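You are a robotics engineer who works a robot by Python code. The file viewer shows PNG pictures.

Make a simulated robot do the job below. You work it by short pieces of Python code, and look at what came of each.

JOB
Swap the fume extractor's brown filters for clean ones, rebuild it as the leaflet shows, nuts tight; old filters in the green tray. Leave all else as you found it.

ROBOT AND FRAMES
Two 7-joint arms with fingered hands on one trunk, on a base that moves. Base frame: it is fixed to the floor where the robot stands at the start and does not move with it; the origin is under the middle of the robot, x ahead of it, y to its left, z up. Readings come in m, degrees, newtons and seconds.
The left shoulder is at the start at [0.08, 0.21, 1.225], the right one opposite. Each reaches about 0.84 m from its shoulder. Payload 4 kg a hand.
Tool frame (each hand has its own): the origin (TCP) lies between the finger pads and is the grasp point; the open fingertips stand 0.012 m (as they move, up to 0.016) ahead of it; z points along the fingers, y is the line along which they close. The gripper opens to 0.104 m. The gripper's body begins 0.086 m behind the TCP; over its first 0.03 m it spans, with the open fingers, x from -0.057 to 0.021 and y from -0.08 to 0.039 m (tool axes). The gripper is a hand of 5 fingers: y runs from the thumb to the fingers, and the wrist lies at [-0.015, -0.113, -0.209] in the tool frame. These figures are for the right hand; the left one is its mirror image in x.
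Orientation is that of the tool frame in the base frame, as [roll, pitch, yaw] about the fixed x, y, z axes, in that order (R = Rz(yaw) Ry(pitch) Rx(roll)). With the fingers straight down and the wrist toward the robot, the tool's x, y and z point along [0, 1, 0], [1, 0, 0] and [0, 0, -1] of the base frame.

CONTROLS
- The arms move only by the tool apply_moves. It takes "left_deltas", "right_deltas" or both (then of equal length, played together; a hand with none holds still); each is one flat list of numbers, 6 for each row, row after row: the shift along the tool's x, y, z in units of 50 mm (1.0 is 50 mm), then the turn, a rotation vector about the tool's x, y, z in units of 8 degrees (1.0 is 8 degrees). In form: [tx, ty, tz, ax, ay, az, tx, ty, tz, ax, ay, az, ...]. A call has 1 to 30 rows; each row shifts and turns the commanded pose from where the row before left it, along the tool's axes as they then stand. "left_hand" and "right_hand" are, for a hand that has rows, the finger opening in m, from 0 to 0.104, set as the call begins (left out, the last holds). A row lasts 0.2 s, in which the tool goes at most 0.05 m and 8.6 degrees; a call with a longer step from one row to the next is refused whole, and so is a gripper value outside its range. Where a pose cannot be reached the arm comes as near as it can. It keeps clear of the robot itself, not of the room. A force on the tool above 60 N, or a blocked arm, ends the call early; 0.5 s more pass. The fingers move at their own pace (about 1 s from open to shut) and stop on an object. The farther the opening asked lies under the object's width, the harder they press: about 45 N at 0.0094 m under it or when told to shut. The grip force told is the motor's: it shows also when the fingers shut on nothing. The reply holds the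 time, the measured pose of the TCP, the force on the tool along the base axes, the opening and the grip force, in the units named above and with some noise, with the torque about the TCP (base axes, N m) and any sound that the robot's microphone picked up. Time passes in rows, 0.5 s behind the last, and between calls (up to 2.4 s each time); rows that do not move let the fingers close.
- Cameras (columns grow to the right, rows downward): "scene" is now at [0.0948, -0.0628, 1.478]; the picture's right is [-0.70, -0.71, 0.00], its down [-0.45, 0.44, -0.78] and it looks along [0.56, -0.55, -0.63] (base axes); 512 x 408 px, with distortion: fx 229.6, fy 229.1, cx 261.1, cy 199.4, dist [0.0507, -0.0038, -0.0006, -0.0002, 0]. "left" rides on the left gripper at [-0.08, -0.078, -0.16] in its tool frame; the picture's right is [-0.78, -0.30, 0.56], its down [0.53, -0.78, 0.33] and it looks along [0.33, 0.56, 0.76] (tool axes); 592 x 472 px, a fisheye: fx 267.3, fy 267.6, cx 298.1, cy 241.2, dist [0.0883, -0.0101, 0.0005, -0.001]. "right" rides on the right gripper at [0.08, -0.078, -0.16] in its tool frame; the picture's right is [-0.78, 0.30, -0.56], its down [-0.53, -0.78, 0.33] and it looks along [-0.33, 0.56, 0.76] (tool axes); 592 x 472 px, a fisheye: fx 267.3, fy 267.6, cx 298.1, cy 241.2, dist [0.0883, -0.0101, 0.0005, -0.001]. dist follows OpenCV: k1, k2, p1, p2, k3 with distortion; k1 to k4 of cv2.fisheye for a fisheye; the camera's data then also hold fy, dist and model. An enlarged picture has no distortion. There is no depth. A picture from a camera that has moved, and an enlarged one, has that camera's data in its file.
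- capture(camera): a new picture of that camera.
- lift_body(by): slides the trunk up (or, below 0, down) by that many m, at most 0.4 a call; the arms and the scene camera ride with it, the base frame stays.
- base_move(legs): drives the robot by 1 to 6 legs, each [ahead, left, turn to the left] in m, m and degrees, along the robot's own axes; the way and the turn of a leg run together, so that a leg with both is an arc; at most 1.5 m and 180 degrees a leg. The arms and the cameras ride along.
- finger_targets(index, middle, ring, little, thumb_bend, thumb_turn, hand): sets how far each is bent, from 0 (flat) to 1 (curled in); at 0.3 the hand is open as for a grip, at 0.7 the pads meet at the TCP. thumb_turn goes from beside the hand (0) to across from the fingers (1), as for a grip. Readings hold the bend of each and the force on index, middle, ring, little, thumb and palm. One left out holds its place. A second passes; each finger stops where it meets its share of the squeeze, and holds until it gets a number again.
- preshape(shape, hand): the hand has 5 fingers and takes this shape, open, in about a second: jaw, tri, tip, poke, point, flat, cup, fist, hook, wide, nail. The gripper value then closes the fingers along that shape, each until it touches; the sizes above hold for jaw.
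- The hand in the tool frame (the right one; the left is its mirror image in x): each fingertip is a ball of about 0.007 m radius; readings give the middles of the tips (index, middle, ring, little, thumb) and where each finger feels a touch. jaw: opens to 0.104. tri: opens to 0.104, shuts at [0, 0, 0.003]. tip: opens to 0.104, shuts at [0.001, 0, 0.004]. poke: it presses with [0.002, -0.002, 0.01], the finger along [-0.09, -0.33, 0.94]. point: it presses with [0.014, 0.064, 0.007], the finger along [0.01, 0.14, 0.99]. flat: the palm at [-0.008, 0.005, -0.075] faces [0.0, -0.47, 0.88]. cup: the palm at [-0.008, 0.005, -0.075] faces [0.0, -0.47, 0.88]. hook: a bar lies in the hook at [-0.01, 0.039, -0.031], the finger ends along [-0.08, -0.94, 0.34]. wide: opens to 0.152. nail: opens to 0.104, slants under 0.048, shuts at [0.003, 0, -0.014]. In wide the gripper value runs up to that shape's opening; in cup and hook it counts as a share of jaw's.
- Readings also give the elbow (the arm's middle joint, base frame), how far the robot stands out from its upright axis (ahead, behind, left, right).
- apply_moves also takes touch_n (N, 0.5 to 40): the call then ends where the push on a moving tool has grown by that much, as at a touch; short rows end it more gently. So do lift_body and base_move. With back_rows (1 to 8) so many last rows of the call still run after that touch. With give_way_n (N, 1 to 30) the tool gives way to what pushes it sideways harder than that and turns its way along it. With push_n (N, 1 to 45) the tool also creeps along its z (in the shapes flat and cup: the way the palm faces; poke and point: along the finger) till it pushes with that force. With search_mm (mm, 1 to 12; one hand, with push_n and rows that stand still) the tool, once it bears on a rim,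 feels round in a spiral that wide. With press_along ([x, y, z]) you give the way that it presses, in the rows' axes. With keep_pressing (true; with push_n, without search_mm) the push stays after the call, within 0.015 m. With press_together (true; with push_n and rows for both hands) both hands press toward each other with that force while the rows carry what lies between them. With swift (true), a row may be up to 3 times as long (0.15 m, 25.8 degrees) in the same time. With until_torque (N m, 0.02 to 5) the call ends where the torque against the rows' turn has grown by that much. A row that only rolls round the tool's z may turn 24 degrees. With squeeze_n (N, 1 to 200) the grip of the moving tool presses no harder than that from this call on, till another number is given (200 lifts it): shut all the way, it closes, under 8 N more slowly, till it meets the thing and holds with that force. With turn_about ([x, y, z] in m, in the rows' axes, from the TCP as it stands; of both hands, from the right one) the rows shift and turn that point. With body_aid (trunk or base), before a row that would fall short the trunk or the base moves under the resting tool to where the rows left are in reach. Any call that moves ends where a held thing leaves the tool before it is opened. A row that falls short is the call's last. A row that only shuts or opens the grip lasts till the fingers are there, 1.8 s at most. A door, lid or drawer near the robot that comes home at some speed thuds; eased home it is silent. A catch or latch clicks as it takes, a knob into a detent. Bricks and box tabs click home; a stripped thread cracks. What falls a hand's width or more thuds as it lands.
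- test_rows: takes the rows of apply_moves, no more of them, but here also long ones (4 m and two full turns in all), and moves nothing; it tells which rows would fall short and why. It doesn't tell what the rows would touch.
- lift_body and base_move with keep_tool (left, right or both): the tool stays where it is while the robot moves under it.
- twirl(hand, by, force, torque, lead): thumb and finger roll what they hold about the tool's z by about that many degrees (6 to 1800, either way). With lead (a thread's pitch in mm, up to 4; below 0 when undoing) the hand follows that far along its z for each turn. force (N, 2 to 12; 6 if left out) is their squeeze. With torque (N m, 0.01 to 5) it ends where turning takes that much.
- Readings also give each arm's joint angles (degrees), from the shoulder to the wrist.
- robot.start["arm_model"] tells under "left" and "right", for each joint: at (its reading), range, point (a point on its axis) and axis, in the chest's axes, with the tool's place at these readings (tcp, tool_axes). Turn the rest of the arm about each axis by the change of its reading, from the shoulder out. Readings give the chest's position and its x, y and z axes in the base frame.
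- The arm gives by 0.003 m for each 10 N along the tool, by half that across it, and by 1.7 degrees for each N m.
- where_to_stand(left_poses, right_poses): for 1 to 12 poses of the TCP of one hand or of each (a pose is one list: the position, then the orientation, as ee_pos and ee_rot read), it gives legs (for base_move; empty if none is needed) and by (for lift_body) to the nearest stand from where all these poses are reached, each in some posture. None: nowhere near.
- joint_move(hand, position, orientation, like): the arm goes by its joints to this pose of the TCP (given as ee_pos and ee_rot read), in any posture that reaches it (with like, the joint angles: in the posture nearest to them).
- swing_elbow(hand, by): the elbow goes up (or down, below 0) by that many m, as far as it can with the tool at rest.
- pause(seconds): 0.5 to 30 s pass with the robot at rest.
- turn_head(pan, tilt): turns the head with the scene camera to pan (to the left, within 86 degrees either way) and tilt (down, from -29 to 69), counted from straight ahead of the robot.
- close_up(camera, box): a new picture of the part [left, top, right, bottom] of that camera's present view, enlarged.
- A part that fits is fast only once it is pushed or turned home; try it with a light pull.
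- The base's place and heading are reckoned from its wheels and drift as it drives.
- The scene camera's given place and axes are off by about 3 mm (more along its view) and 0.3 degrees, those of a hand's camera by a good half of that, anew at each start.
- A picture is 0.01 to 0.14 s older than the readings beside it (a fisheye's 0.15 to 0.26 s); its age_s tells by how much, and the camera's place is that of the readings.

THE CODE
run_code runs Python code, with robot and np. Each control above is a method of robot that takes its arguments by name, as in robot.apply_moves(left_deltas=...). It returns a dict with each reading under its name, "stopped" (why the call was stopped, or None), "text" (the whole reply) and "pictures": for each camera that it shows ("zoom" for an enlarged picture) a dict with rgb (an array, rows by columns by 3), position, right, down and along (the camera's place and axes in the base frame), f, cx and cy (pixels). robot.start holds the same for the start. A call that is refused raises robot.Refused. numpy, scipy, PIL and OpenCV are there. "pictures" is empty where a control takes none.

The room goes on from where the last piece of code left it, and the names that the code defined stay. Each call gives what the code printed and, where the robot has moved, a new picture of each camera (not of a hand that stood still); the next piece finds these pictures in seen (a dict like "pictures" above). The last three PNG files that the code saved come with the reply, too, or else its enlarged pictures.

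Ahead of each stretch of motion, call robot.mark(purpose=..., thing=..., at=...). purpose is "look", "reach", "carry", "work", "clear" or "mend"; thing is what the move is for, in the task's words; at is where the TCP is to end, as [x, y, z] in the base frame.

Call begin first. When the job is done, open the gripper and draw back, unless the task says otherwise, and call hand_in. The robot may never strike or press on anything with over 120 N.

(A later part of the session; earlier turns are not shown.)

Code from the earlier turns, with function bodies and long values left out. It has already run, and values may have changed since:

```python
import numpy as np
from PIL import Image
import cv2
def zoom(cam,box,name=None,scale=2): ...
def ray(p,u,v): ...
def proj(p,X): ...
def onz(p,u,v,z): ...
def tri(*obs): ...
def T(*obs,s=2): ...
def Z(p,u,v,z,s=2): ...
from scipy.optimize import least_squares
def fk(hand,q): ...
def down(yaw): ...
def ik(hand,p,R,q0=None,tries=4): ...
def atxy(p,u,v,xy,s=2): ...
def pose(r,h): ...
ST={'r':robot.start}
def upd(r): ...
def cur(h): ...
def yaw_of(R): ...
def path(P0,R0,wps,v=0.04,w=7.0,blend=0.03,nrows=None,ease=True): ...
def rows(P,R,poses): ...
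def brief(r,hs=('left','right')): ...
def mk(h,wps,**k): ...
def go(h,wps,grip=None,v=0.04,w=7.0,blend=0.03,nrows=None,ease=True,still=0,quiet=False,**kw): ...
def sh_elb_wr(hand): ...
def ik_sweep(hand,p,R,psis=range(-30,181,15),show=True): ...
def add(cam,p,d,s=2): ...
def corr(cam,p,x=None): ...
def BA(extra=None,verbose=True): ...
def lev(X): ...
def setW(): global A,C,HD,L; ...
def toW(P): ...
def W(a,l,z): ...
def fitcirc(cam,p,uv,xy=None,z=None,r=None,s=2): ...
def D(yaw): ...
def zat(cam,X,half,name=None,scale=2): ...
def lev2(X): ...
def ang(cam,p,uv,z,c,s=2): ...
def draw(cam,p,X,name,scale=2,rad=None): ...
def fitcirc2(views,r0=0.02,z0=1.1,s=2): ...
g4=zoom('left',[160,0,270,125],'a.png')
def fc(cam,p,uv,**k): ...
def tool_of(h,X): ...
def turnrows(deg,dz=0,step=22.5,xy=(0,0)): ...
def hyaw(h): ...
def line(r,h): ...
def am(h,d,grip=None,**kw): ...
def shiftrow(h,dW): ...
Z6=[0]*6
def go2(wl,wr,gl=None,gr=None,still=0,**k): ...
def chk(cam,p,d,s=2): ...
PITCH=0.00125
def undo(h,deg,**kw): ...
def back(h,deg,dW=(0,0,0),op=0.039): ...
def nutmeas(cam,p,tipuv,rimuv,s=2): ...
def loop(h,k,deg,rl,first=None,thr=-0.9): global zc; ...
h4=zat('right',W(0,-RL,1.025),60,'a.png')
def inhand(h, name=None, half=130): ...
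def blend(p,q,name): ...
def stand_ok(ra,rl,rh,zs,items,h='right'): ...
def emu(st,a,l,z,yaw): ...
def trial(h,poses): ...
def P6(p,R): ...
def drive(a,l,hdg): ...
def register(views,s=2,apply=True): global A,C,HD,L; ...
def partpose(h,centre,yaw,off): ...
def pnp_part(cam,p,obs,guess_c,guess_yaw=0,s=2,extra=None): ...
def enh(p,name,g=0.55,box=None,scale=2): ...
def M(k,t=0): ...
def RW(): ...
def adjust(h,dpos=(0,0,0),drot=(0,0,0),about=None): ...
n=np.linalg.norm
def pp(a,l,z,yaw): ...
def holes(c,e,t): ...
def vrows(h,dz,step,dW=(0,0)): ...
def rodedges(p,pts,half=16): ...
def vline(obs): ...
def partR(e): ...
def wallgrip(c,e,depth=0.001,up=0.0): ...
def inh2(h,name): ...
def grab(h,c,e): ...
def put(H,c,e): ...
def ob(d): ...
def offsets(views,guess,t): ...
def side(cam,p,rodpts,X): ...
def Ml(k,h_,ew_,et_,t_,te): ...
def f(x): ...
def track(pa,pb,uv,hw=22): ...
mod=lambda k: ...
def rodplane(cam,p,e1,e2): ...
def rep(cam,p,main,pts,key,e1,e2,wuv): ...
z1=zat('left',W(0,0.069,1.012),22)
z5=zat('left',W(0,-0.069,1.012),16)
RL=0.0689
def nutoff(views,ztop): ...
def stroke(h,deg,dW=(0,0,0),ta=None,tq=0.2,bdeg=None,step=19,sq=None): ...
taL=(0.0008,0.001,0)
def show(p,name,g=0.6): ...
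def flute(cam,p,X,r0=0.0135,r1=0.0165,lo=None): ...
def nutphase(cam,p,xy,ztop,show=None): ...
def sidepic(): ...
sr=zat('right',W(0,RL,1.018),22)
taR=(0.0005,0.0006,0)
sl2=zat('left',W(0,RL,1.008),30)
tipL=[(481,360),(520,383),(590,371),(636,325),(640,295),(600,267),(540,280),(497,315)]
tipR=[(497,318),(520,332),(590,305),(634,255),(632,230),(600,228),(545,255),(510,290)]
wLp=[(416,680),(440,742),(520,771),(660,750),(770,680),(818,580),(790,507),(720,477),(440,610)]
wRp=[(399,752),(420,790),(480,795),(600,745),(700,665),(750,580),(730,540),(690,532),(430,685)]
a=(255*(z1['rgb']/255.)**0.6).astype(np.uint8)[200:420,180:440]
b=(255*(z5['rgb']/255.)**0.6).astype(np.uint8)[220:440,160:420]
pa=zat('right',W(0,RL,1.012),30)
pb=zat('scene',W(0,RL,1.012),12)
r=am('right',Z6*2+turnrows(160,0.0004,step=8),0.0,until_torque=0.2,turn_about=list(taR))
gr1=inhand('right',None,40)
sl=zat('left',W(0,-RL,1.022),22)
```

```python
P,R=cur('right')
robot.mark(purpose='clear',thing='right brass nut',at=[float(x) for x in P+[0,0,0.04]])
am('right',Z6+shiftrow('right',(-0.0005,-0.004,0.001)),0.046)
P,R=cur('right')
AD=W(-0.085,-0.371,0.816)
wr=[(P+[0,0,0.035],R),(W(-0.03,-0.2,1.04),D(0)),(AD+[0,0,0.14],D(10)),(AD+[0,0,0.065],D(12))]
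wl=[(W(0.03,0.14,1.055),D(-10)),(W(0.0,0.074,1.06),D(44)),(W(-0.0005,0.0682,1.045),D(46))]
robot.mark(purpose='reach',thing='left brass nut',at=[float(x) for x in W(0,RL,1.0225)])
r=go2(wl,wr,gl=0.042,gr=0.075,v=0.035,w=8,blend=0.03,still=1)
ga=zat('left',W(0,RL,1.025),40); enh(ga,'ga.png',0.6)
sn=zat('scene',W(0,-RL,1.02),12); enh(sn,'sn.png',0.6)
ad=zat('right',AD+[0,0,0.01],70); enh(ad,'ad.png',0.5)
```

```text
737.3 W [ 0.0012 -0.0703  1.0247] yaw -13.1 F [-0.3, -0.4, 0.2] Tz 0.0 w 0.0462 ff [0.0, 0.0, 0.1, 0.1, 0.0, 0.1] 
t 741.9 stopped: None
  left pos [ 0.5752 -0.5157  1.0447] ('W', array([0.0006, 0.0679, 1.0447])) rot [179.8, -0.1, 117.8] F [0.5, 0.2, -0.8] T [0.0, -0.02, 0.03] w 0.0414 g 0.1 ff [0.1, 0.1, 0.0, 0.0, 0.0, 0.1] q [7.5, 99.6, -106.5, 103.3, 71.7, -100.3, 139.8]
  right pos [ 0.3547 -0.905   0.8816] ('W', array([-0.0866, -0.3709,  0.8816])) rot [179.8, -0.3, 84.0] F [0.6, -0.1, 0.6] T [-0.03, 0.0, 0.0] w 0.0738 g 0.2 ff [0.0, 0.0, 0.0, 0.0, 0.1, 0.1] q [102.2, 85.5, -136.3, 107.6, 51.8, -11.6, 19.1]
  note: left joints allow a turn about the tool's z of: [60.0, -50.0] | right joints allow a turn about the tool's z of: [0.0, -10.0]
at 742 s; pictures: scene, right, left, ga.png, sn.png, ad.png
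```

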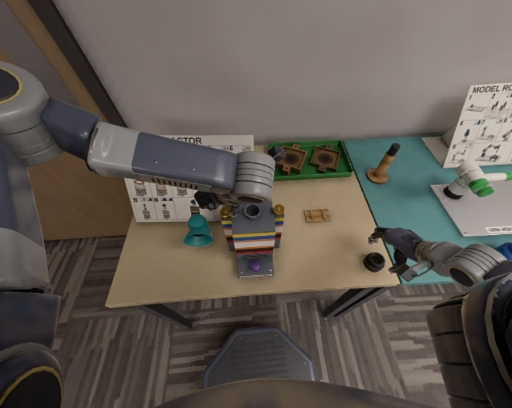

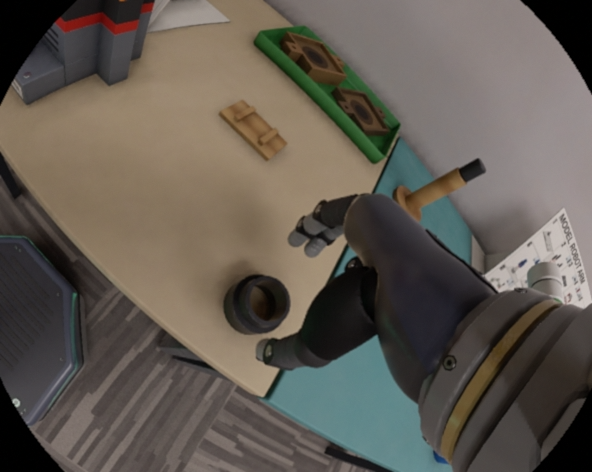

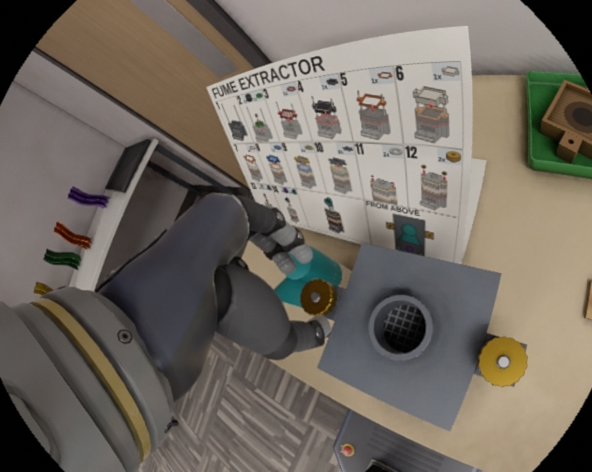

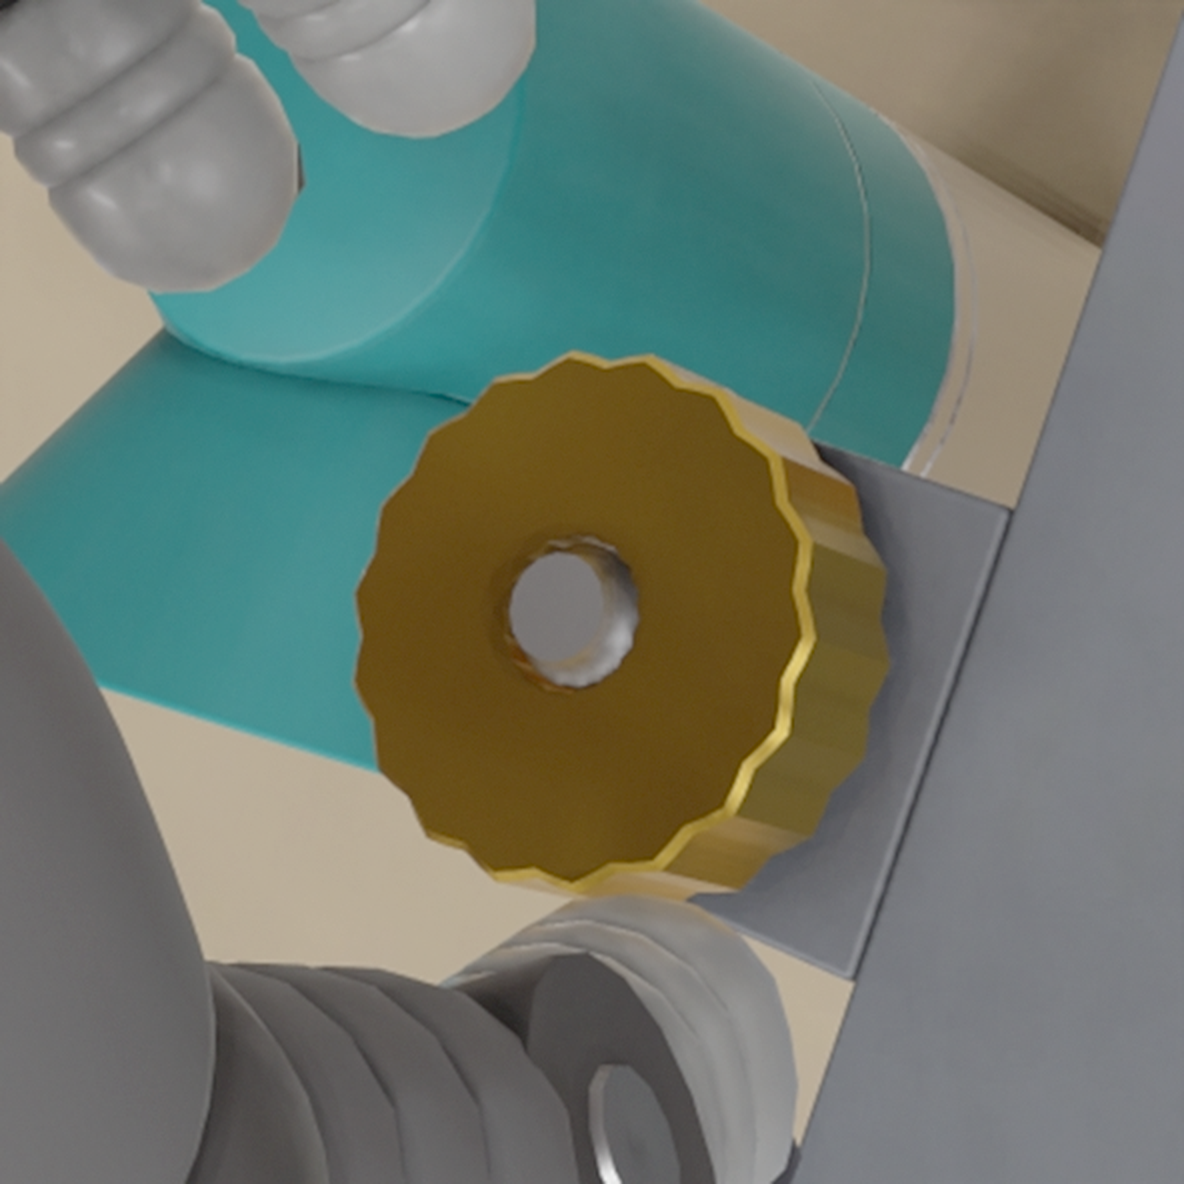

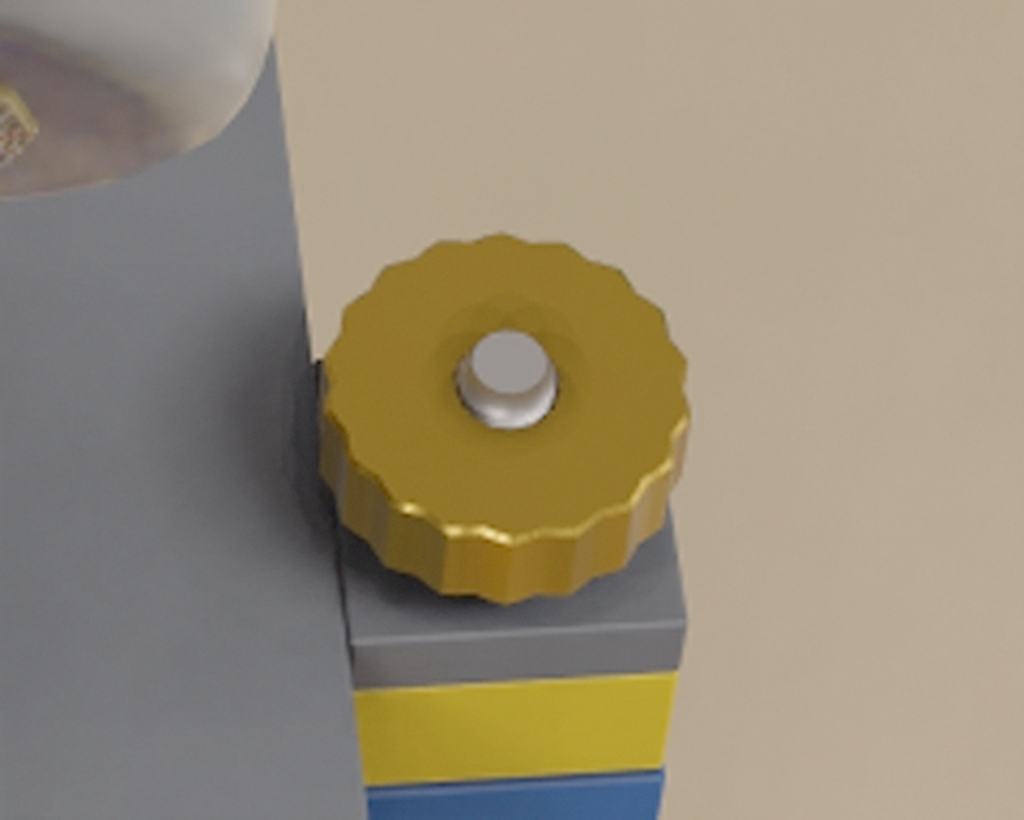

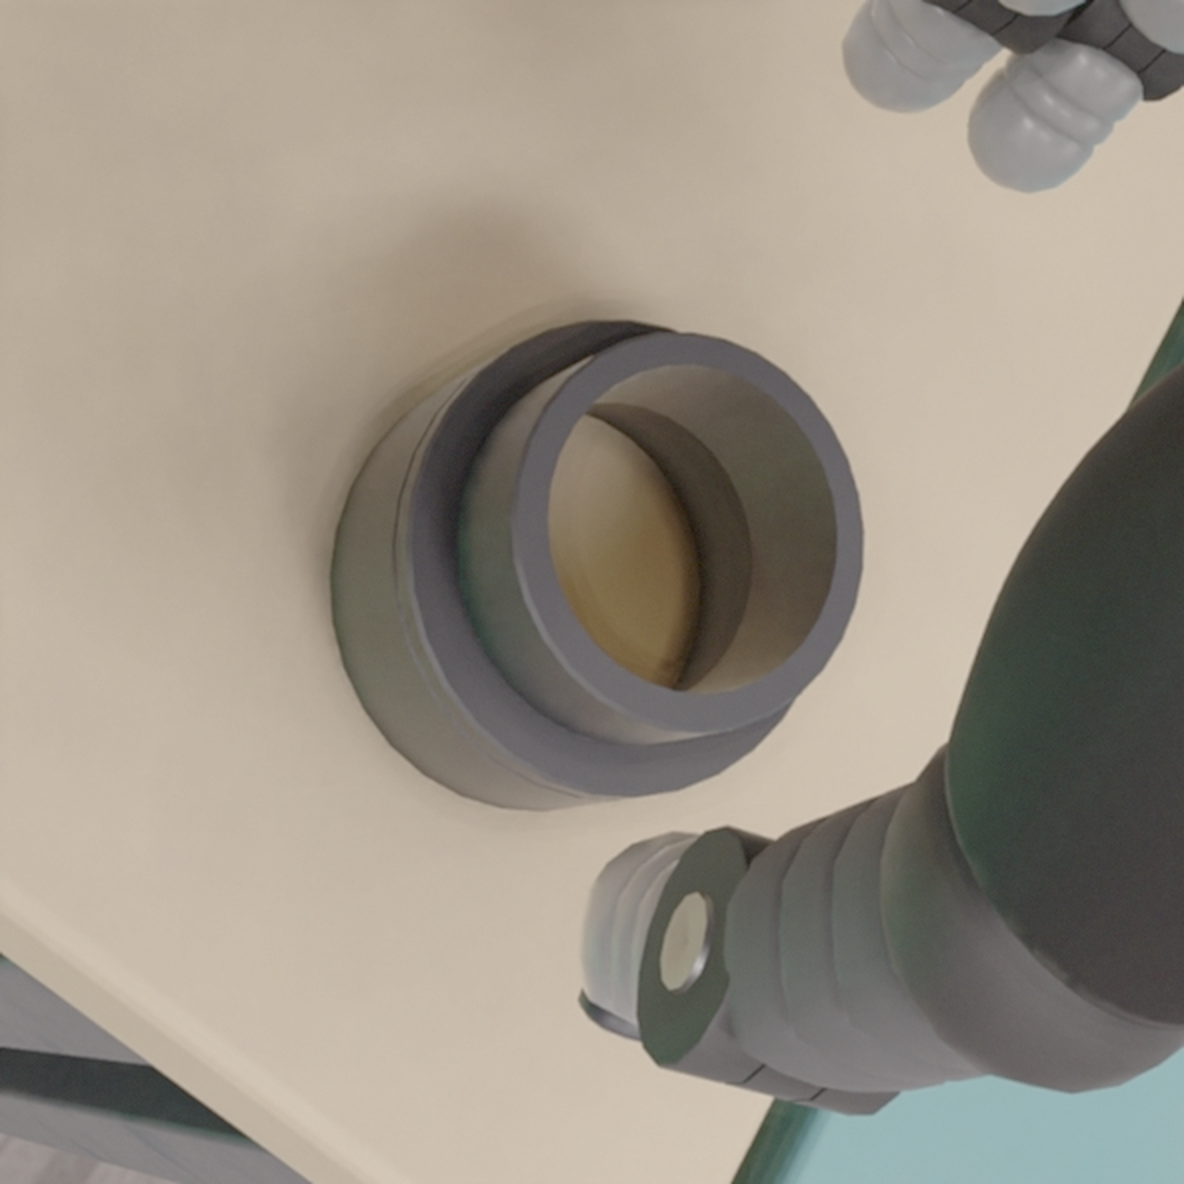

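```python
r=go('left',[(W(-0.0006,0.0680,1.0228),D(46))],v=0.009,quiet=True); line(r,'left')
robot.mark(purpose='work',thing='left brass nut',at=[float(x) for x in W(0,RL,1.022)])
r=am('left',Z6*2+turnrows(224,PITCH*224/360,step=10),0.0,until_torque=0.2,squeeze_n=13,turn_about=list(taL))
print(r['left_fingertips'],r['left_touch'])
gb=inhand('left',None,40); enh(gb,'gb.png',0.6)
```

```text
743.0 W [-0.0008  0.0684  1.0222] yaw 46.0 F [-0.3, -0.1, -0.1] Tz -0.01 w 0.0414 ff [0.1, 0.1, 0.0, 0.1, 0.1, 0.0] 
746.5 W [0.0001 0.0709 1.0216] yaw 6.8 F [1.1, 3.4, 1.3] Tz 0.1 w 0.0216 ff [8.4, 6.1, 0.1, 0.0, 10.5, 0.0] ['stopped in row 7 (left hand): the torque grew by the amount asked; the commanded pose is now the measured one']
[[-0.0099, 0.017, 0.0046], [0.0092, 0.0162, 0.0034], [0.026, -0.0045, -0.0651], [0.0362, -0.0057, -0.0701], [0.005, -0.0198, 0.0013]] [[-0.0075, 0.0134, 0.0034], [0.0063, 0.013, 0.003], None, None, [0.0025, -0.0141, 0.0027]]
at 746 s; pictures: scene, left, gb.png
```

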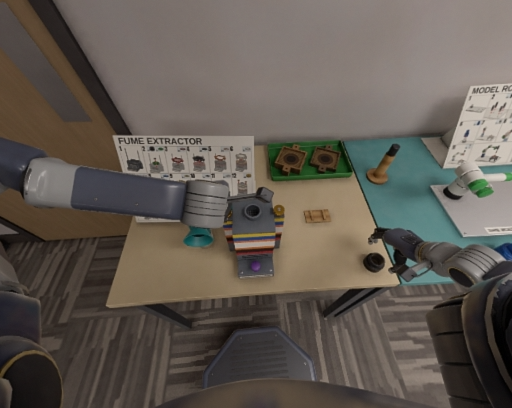

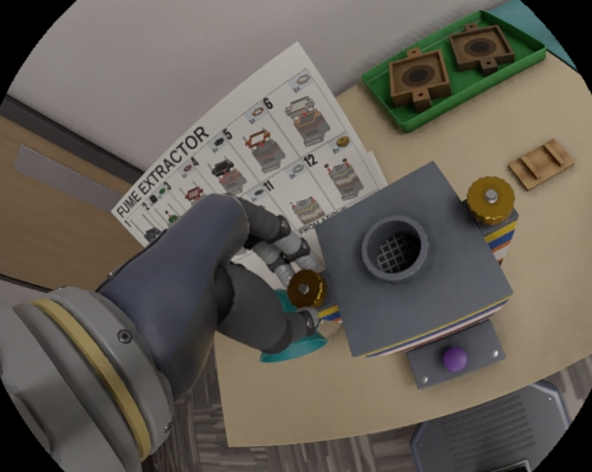

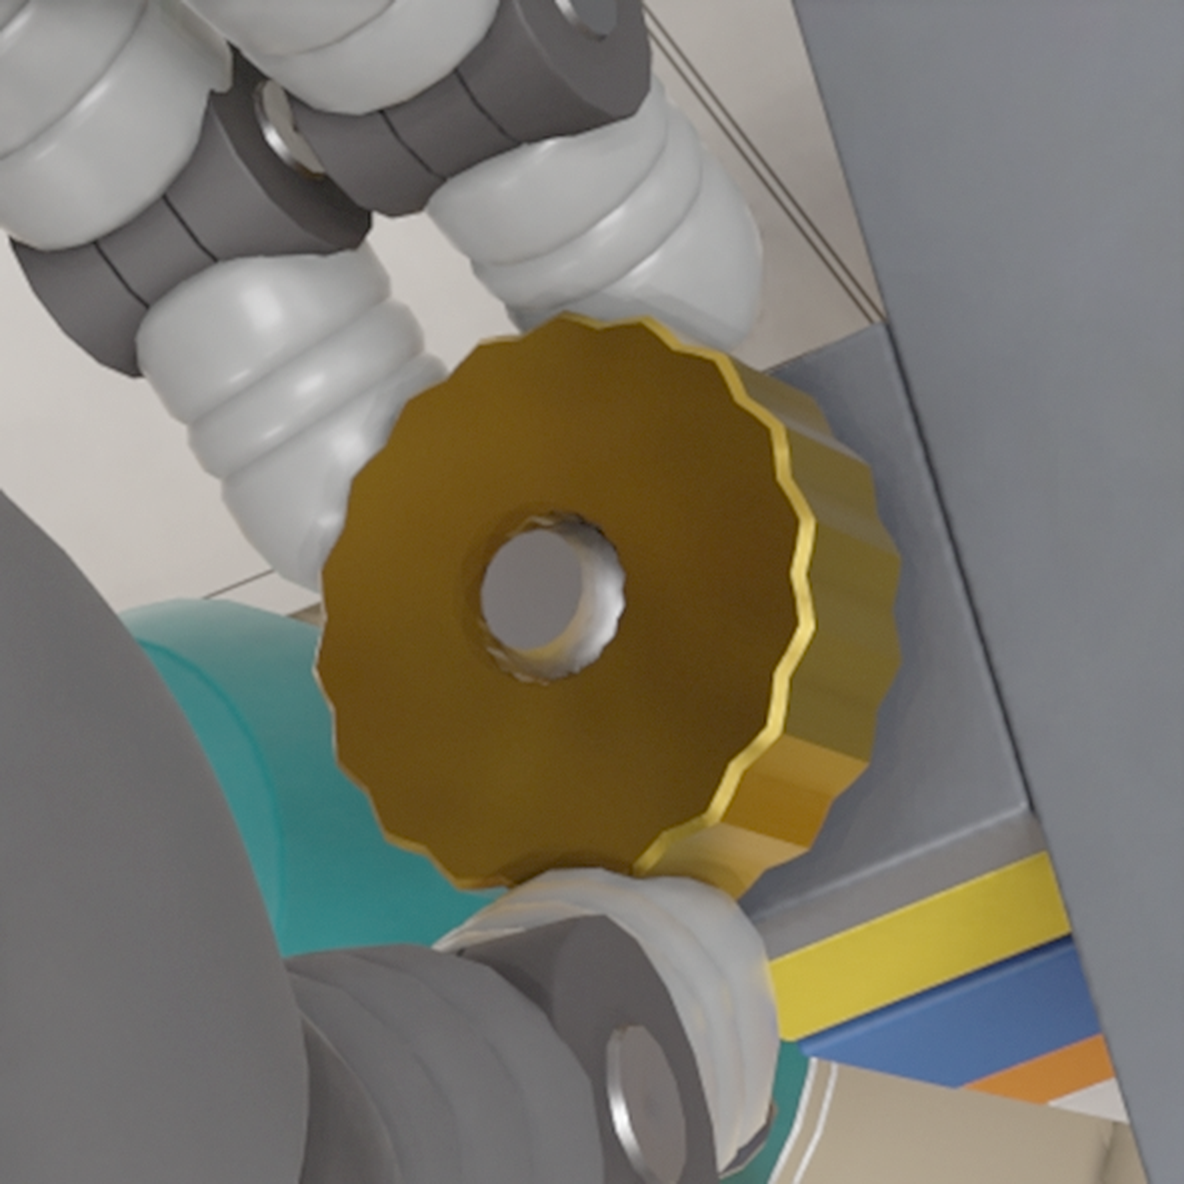

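```python
V=[('left',gb,[(481,590),(495,548),(533,527),(568,545),(582,587),(568,630),(530,651),(495,632)],[(565,313),(647,318),(726,355),(783,428),(813,520),(815,628),(783,735),(719,818),(458,887),(384,837),(333,757),(316,665),(322,570),(352,480),(408,400),(480,342)]),
('left',ga,[(510,610),(522,572),(555,551),(588,568),(602,605),(590,642),(556,661),(523,646)],[(573,352),(651,356),(728,393),(781,457),(812,541),(816,638),(790,735),(736,815),(662,872),(576,889),(496,880),(427,836),(380,771),(356,682),(357,594),(381,508),(429,435),(494,380)]),
('right',pa,[(453,495),(480,440),(556,419),(635,440),(660,490),(630,543),(556,563),(480,545)],[(500,170),(670,173),(823,214),(942,288),(1020,381),(1047,492),(1018,612),(936,719),(808,806),(640,860),(455,871),(275,840),(128,768),(35,655),(15,525),(63,397),(180,286),(327,208)]),
('left',sl2,[(436,375),(455,330),(505,301),(555,302),(577,333),(555,380),(505,407),(455,403)],[(600,112),(710,118),(805,158),(864,222),(879,318),(846,413),(772,510),(668,584),(548,636),(425,652),(317,638),(237,598),(192,525),(184,441),(220,350),(282,265),(376,190),(485,138)])]
def nutfit(V):
    D_=[]
    for cam,p,tp,rim in V:
        t=fitcirc(cam,p,tp,z=1.0265)[0]; q=corr(cam,p)
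        D_.append((t[:3],[ray(q,(u+.5)/2-.5,(v+.5)/2-.5) for u,v in rim]))
        f1=fitcirc(cam,p,rim,z=1.0265-0.002)[0]; v=toW(q['position'])-toW(t[:3])
        print(cam,'cam dir',np.round(v,3),'rim-tip at 2mm',np.round((toW(f1[:3])-toW(t[:3]))[:2]*1000,2),'r',round(f1[3]*1000,2))
    def f(x):
        Rm=partR((x[3],x[4],0)); out=[]
        for k,(t,rs) in enumerate(D_):
            c=t+RW()@np.array([x[0],x[1],-x[2]])
            for o,d in rs:
                o2=Rm.T@(o-c); d2=Rm.T@d; X=o2-d2*o2[2]/d2[2]; out.append(n(X[:2])-x[5+k])
        return np.array(out)*1000
    s_=least_squares(f,[0,0,0.002,0,0]+[0.015]*len(V),x_scale=[1e-3]*3+[1,1]+[1e-3]*len(V))
    print('offset a,l, protrusion',np.round(s_.x[:3]*1000,2),'tilt',np.round(s_.x[3:5],2),'rms',np.round(s_.fun.std(),3))
nutfit(V)
```

```text
left cam dir [-0.069 -0.088  0.16 ] rim-tip at 2mm [-0.26 -0.17] r 15.11
left cam dir [ 0.006 -0.114  0.181] rim-tip at 2mm [-0.05 -0.23] r 15.06
right cam dir [-0.043 -0.036  0.16 ] rim-tip at 2mm [-0.14 -0.09] r 14.93
left cam dir [-0.051  0.138  0.172] rim-tip at 2mm [-0.09  0.02] r 15.02
offset a,l, protrusion [-0.09 -0.11  2.18] tilt [ 0.59 -0.21] rms 0.081
at 746 s; pictures: none, as the robot has not moved
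```

```python
a=(255*(sr['rgb']/255.)**0.5).astype(np.uint8)[320:470,200:400]
Image.fromarray(cv2.resize(a,None,fx=6,fy=6,interpolation=cv2.INTER_CUBIC)).save('cmp.png')
t=fitcirc('right',sr,[(561,445),(575,431),(620,445),(662,478),(675,505),(660,517),(615,505),(572,472)],z=1.0265); print(toW(t[0][:3]),t[0][3],t[1])
t0=t[0]
im=cv2.resize((255*(sr['rgb']/255.)**0.5).astype(np.uint8),None,fx=4,fy=4,interpolation=cv2.INTER_CUBIC)
q=corr('right',sr)
for dz,rad,col in ((-0.0174,0.008,(255,0,255)),(-0.01895,0.008,(0,255,0)),(-0.00218-0.0145,0.008,(255,0,0))):
    X=np.array([[t0[0]+rad*np.cos(u),t0[1]+rad*np.sin(u),1.0265+dz] for u in np.radians(np.arange(0,360,6))])
    for u,v in (proj(q,X)+.5)*4-.5: cv2.circle(im,(int(u),int(v)),2,col,-1)
Image.fromarray(im[1200:1900,700:1700]).save('cmp2.png')
enh(g4,'g4.png',0.5)
```

```text
[-0.0019  0.0658  1.0265] 0.003201952724670625 0.00028709274836639063
at 746 s; pictures: cmp.png, cmp2.png, g4.png
```

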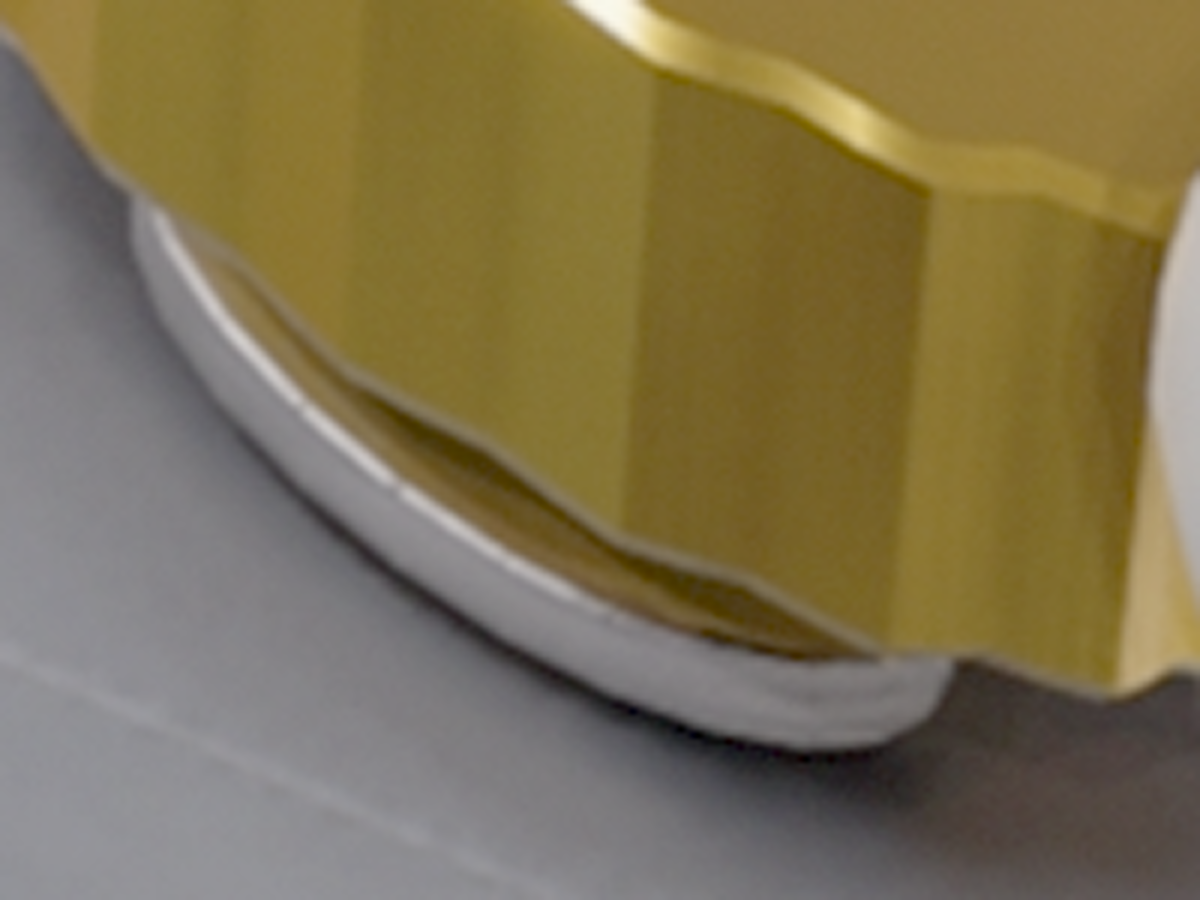

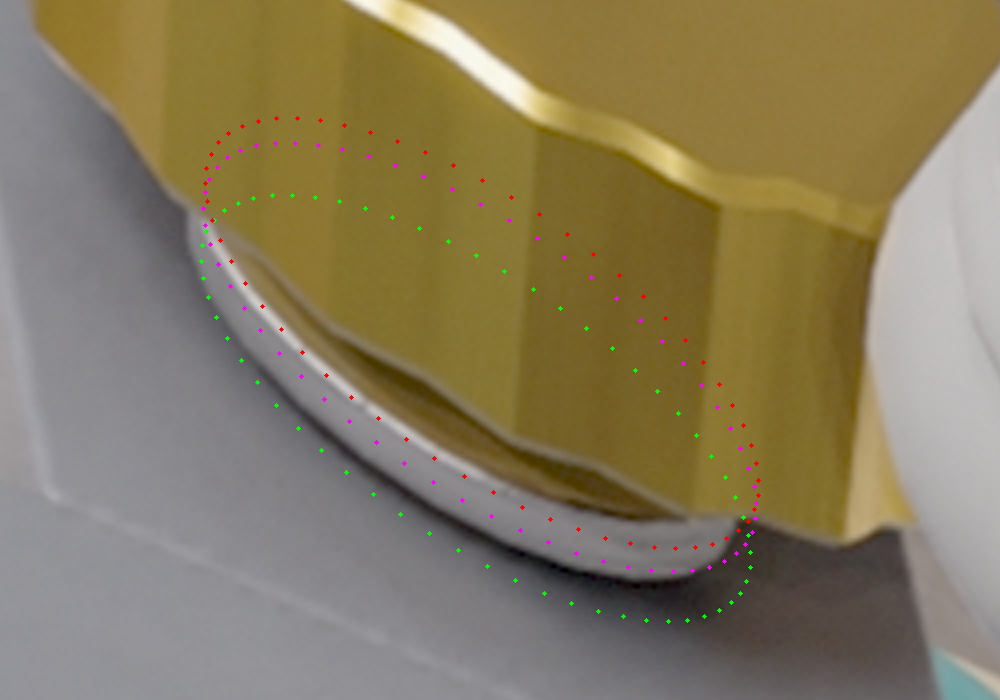

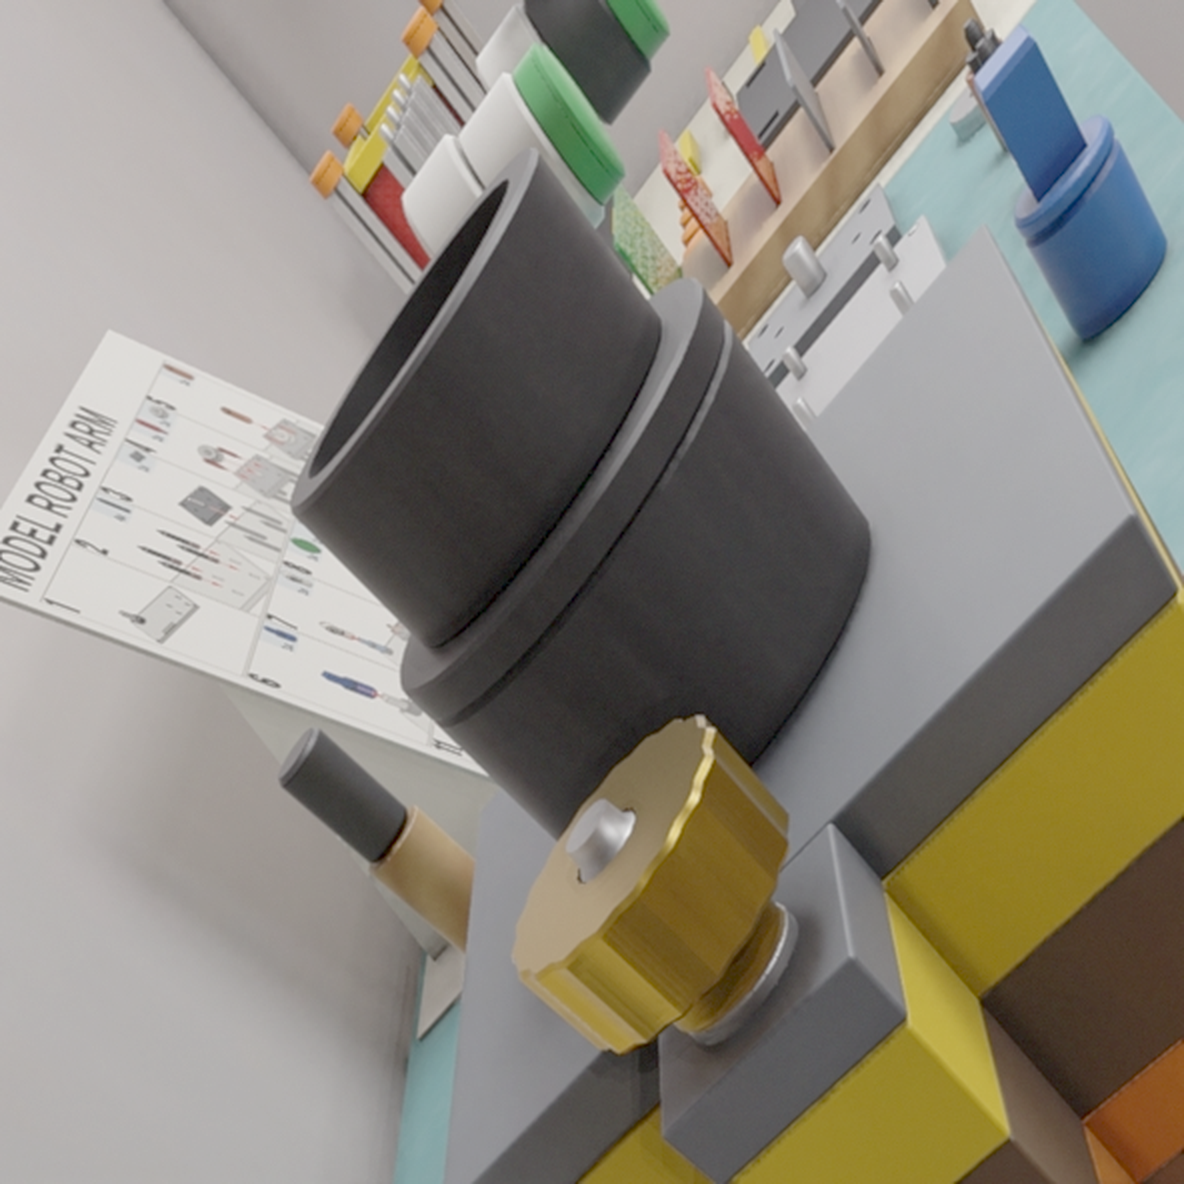

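```python
robot.mark(purpose='mend',thing='left brass nut (washer caught on the rod)',at=[float(x) for x in W(0,RL,1.028)])
P,R=cur('left'); e_=np.array([-0.0006,0.0680,1.0222])-toW(P)
r=am('left',shiftrow('left',e_*0.7)+turnrows(-40,-0.0001,step=14),0.0,squeeze_n=14,turn_about=list(taL))
def unstroke(h,deg,dW,ta,pull=0.0,still=0):
    r=am(h,Z6+shiftrow(h,dW)+turnrows(deg,0,step=23.9),0.039,turn_about=list(ta))
    if r['stopped']: return r
    return am(h,Z6+turnrows(-deg,-(PITCH*deg/360+pull),step=19)+Z6*still,0.0,turn_about=list(ta))
log=[]
for i in range(5):
    e_=(np.array([-0.0006,0.0675,1.0225+0.00078*i])-toW(cur('left')[0]))*0.4
    r=unstroke('left',226,e_,taL,pull=0.0015 if i==4 else 0,still=2 if i==4 else 0)
    log.append(inhand('left',None,30))
    if r['stopped'] or 'heard' in r['text']: break
Image.fromarray(np.hstack([(255*(p['rgb'][146:446,106:406]/255.)**0.6).astype(np.uint8) for p in log])).save('cmp.png')
```

```text
747.8 W [-0.003   0.0698  1.0219] yaw 46.2 F [-1.5, 6.6, 1.1] Tz -0.03 w 0.0207 ff [10.4, 5.5, 0.0, 0.1, 14.0, 0.0] 
753.0 W [0.0008 0.0682 1.0219] yaw -179.5 F [0.1, 0.4, 0.0] Tz 0.02 w 0.0407 ff [0.0, 0.1, 0.0, 0.0, 0.0, 0.1] 
757.5 W [-0.0015  0.0655  1.0239] yaw 46.3 F [-4.9, 3.8, -1.2] Tz -0.02 w 0.0235 ff [5.7, 7.3, 0.0, 0.1, 13.0, 0.1] 
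763.5 W [0.0019 0.0691 1.0247] yaw -179.4 F [0.2, -0.8, 0.3] Tz -0.03 w 0.0399 ff [0.0, 0.0, 0.0, 0.0, 0.0, 0.1] 
768.5 W [0.0003 0.0653 1.0249] yaw 46.1 F [-4.4, -0.4, -0.4] Tz 0.0 w 0.0247 ff [3.4, 5.3, 0.0, 0.0, 12.0, 0.0] 
774.1 W [-0.0001  0.0682  1.025 ] yaw -179.7 F [0.1, -0.4, 1.0] Tz -0.01 w 0.0394 ff [0.0, 0.1, 0.1, 0.1, 0.0, 0.0] 
778.9 W [-0.0008  0.0668  1.0256] yaw 46.3 F [-3.3, -0.6, 0.0] Tz -0.03 w 0.0237 ff [6.7, 6.6, 0.1, 0.0, 13.4, 0.1] 
783.0 W [0.0002 0.0689 1.0281] yaw -179.7 F [0.1, 0.5, 0.1] Tz -0.01 w 0.0395 ff [0.0, 0.0, 0.1, 0.1, 0.0, 0.1] 
787.5 W [0.0006 0.0661 1.0269] yaw 46.3 F [-4.1, -3.4, 0.5] Tz -0.02 w 0.0227 ff [6.1, 4.2, 0.0, 0.1, 14.2, 0.0] 
793.1 W [0.0002 0.0694 1.0263] yaw -179.5 F [0.2, -0.1, 0.2] Tz 0.02 w 0.0395 ff [0.0, 0.1, 0.1, 0.0, 0.0, 0.0] 
797.6 W [-0.0001  0.066   1.0291] yaw 46.5 F [-1.6, -4.0, -0.4] Tz 0.0 w 0.0222 ff [6.2, 5.3, 0.1, 0.0, 13.5, 0.0]
at 798 s; pictures: scene, left, cmp.png
```

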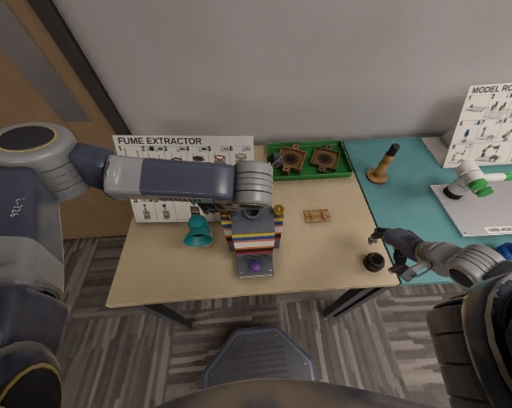

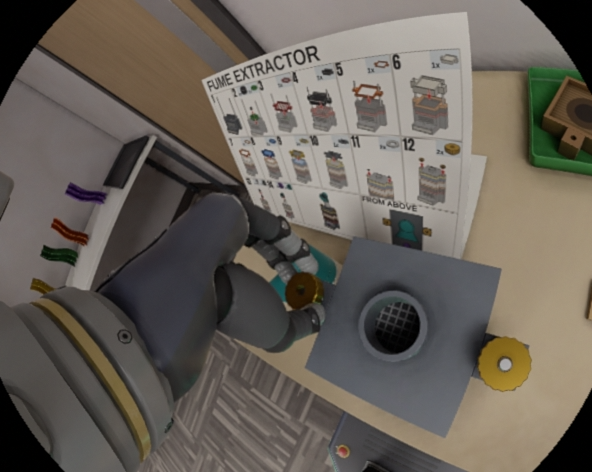

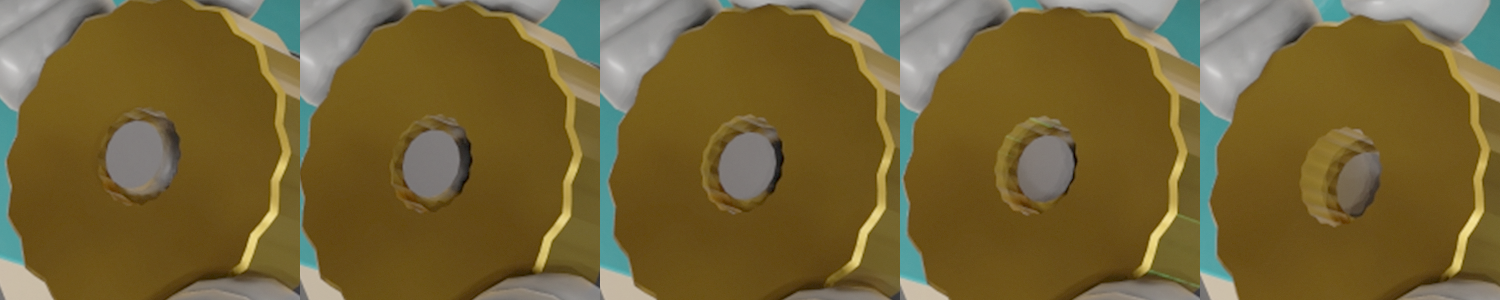

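```python
r=am('left',shiftrow('left',(0,-0.0007,0.002))+vrows('left',0.016,0.004),touch_n=6)
if not r['stopped']:
    r=upd(robot.preshape(shape='point',hand='right'))
    Pl,Rl=cur('left')
    wl=[(Pl+[0,0,0.01],Rl),(W(0.03,0.14,1.055),D(-10)),(W(0.06,0.20,1.03),D(-50))]
    wr=[(W(-0.07,-0.30,1.02),D(20)),(W(-0.065,-0.12,1.075),D(30))]
    robot.mark(purpose='mend',thing='left washer',at=[float(x) for x in W(-0.07,0.03,1.02)])
    r=go2(wl,wr,v=0.038,w=8,blend=0.04,still=1); print(r['right_fingertips'])
    wa=zat('left',W(0,RL,1.012),22); enh(wa,'wa.png',0.6)
    ws=zat('scene',W(0,RL,1.012),10); enh(ws,'ws.png',0.6)
    wr_=zat('right',W(0,RL,1.012),16); enh(wr_,'wr.png',0.6)
```

```text
799.7 W [-0.0016  0.0675  1.0459] yaw 46.4 F [-0.6, 0.0, 0.1] Tz -0.01 w 0.0217 ff [6.1, 7.7, 0.0, 0.0, 12.1, 0.0] 
t 805.4 stopped: None
  left pos [ 0.6738 -0.4086  1.0306] ('W', array([0.0606, 0.2005, 1.0306])) rot [179.5, 0.0, 21.5] F [-0.1, -0.1, -0.9] T [0.0, 0.01, -0.01] w 0.0228 g 13.6 ff [5.6, 8.1, 0.0, 0.0, 12.1, 0.0] q [60.6, 91.5, -102.7, 99.1, 101.7, -41.0, -19.8]
  right pos [ 0.4564 -0.6719  1.0744] ('W', array([-0.0632, -0.1177,  1.0744])) rot [-179.8, -0.2, 101.6] F [0.2, 0.9, -0.5] T [0.01, 0.03, -0.01] w 0.096 g 0.0 ff [0.0, 0.1, 0.1, 0.0, 0.1, 0.1] q [64.0, 100.1, -97.3, 136.9, 60.7, -53.3, 57.0]
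  note: left joints allow a turn about the tool's z of: [160.0, -10.0] | right joints allow a turn about the tool's z of: [110.0, 0.0]
[[0.014, 0.0618, -0.0003], [-0.01, -0.0072, -0.058], [-0.0256, -0.0099, -0.0623], [-0.0375, -0.0099, -0.066], [0.019, 0.0313, -0.0267]]
at 805 s; pictures: scene, right, left, wa.png, ws.png, wr.png
```

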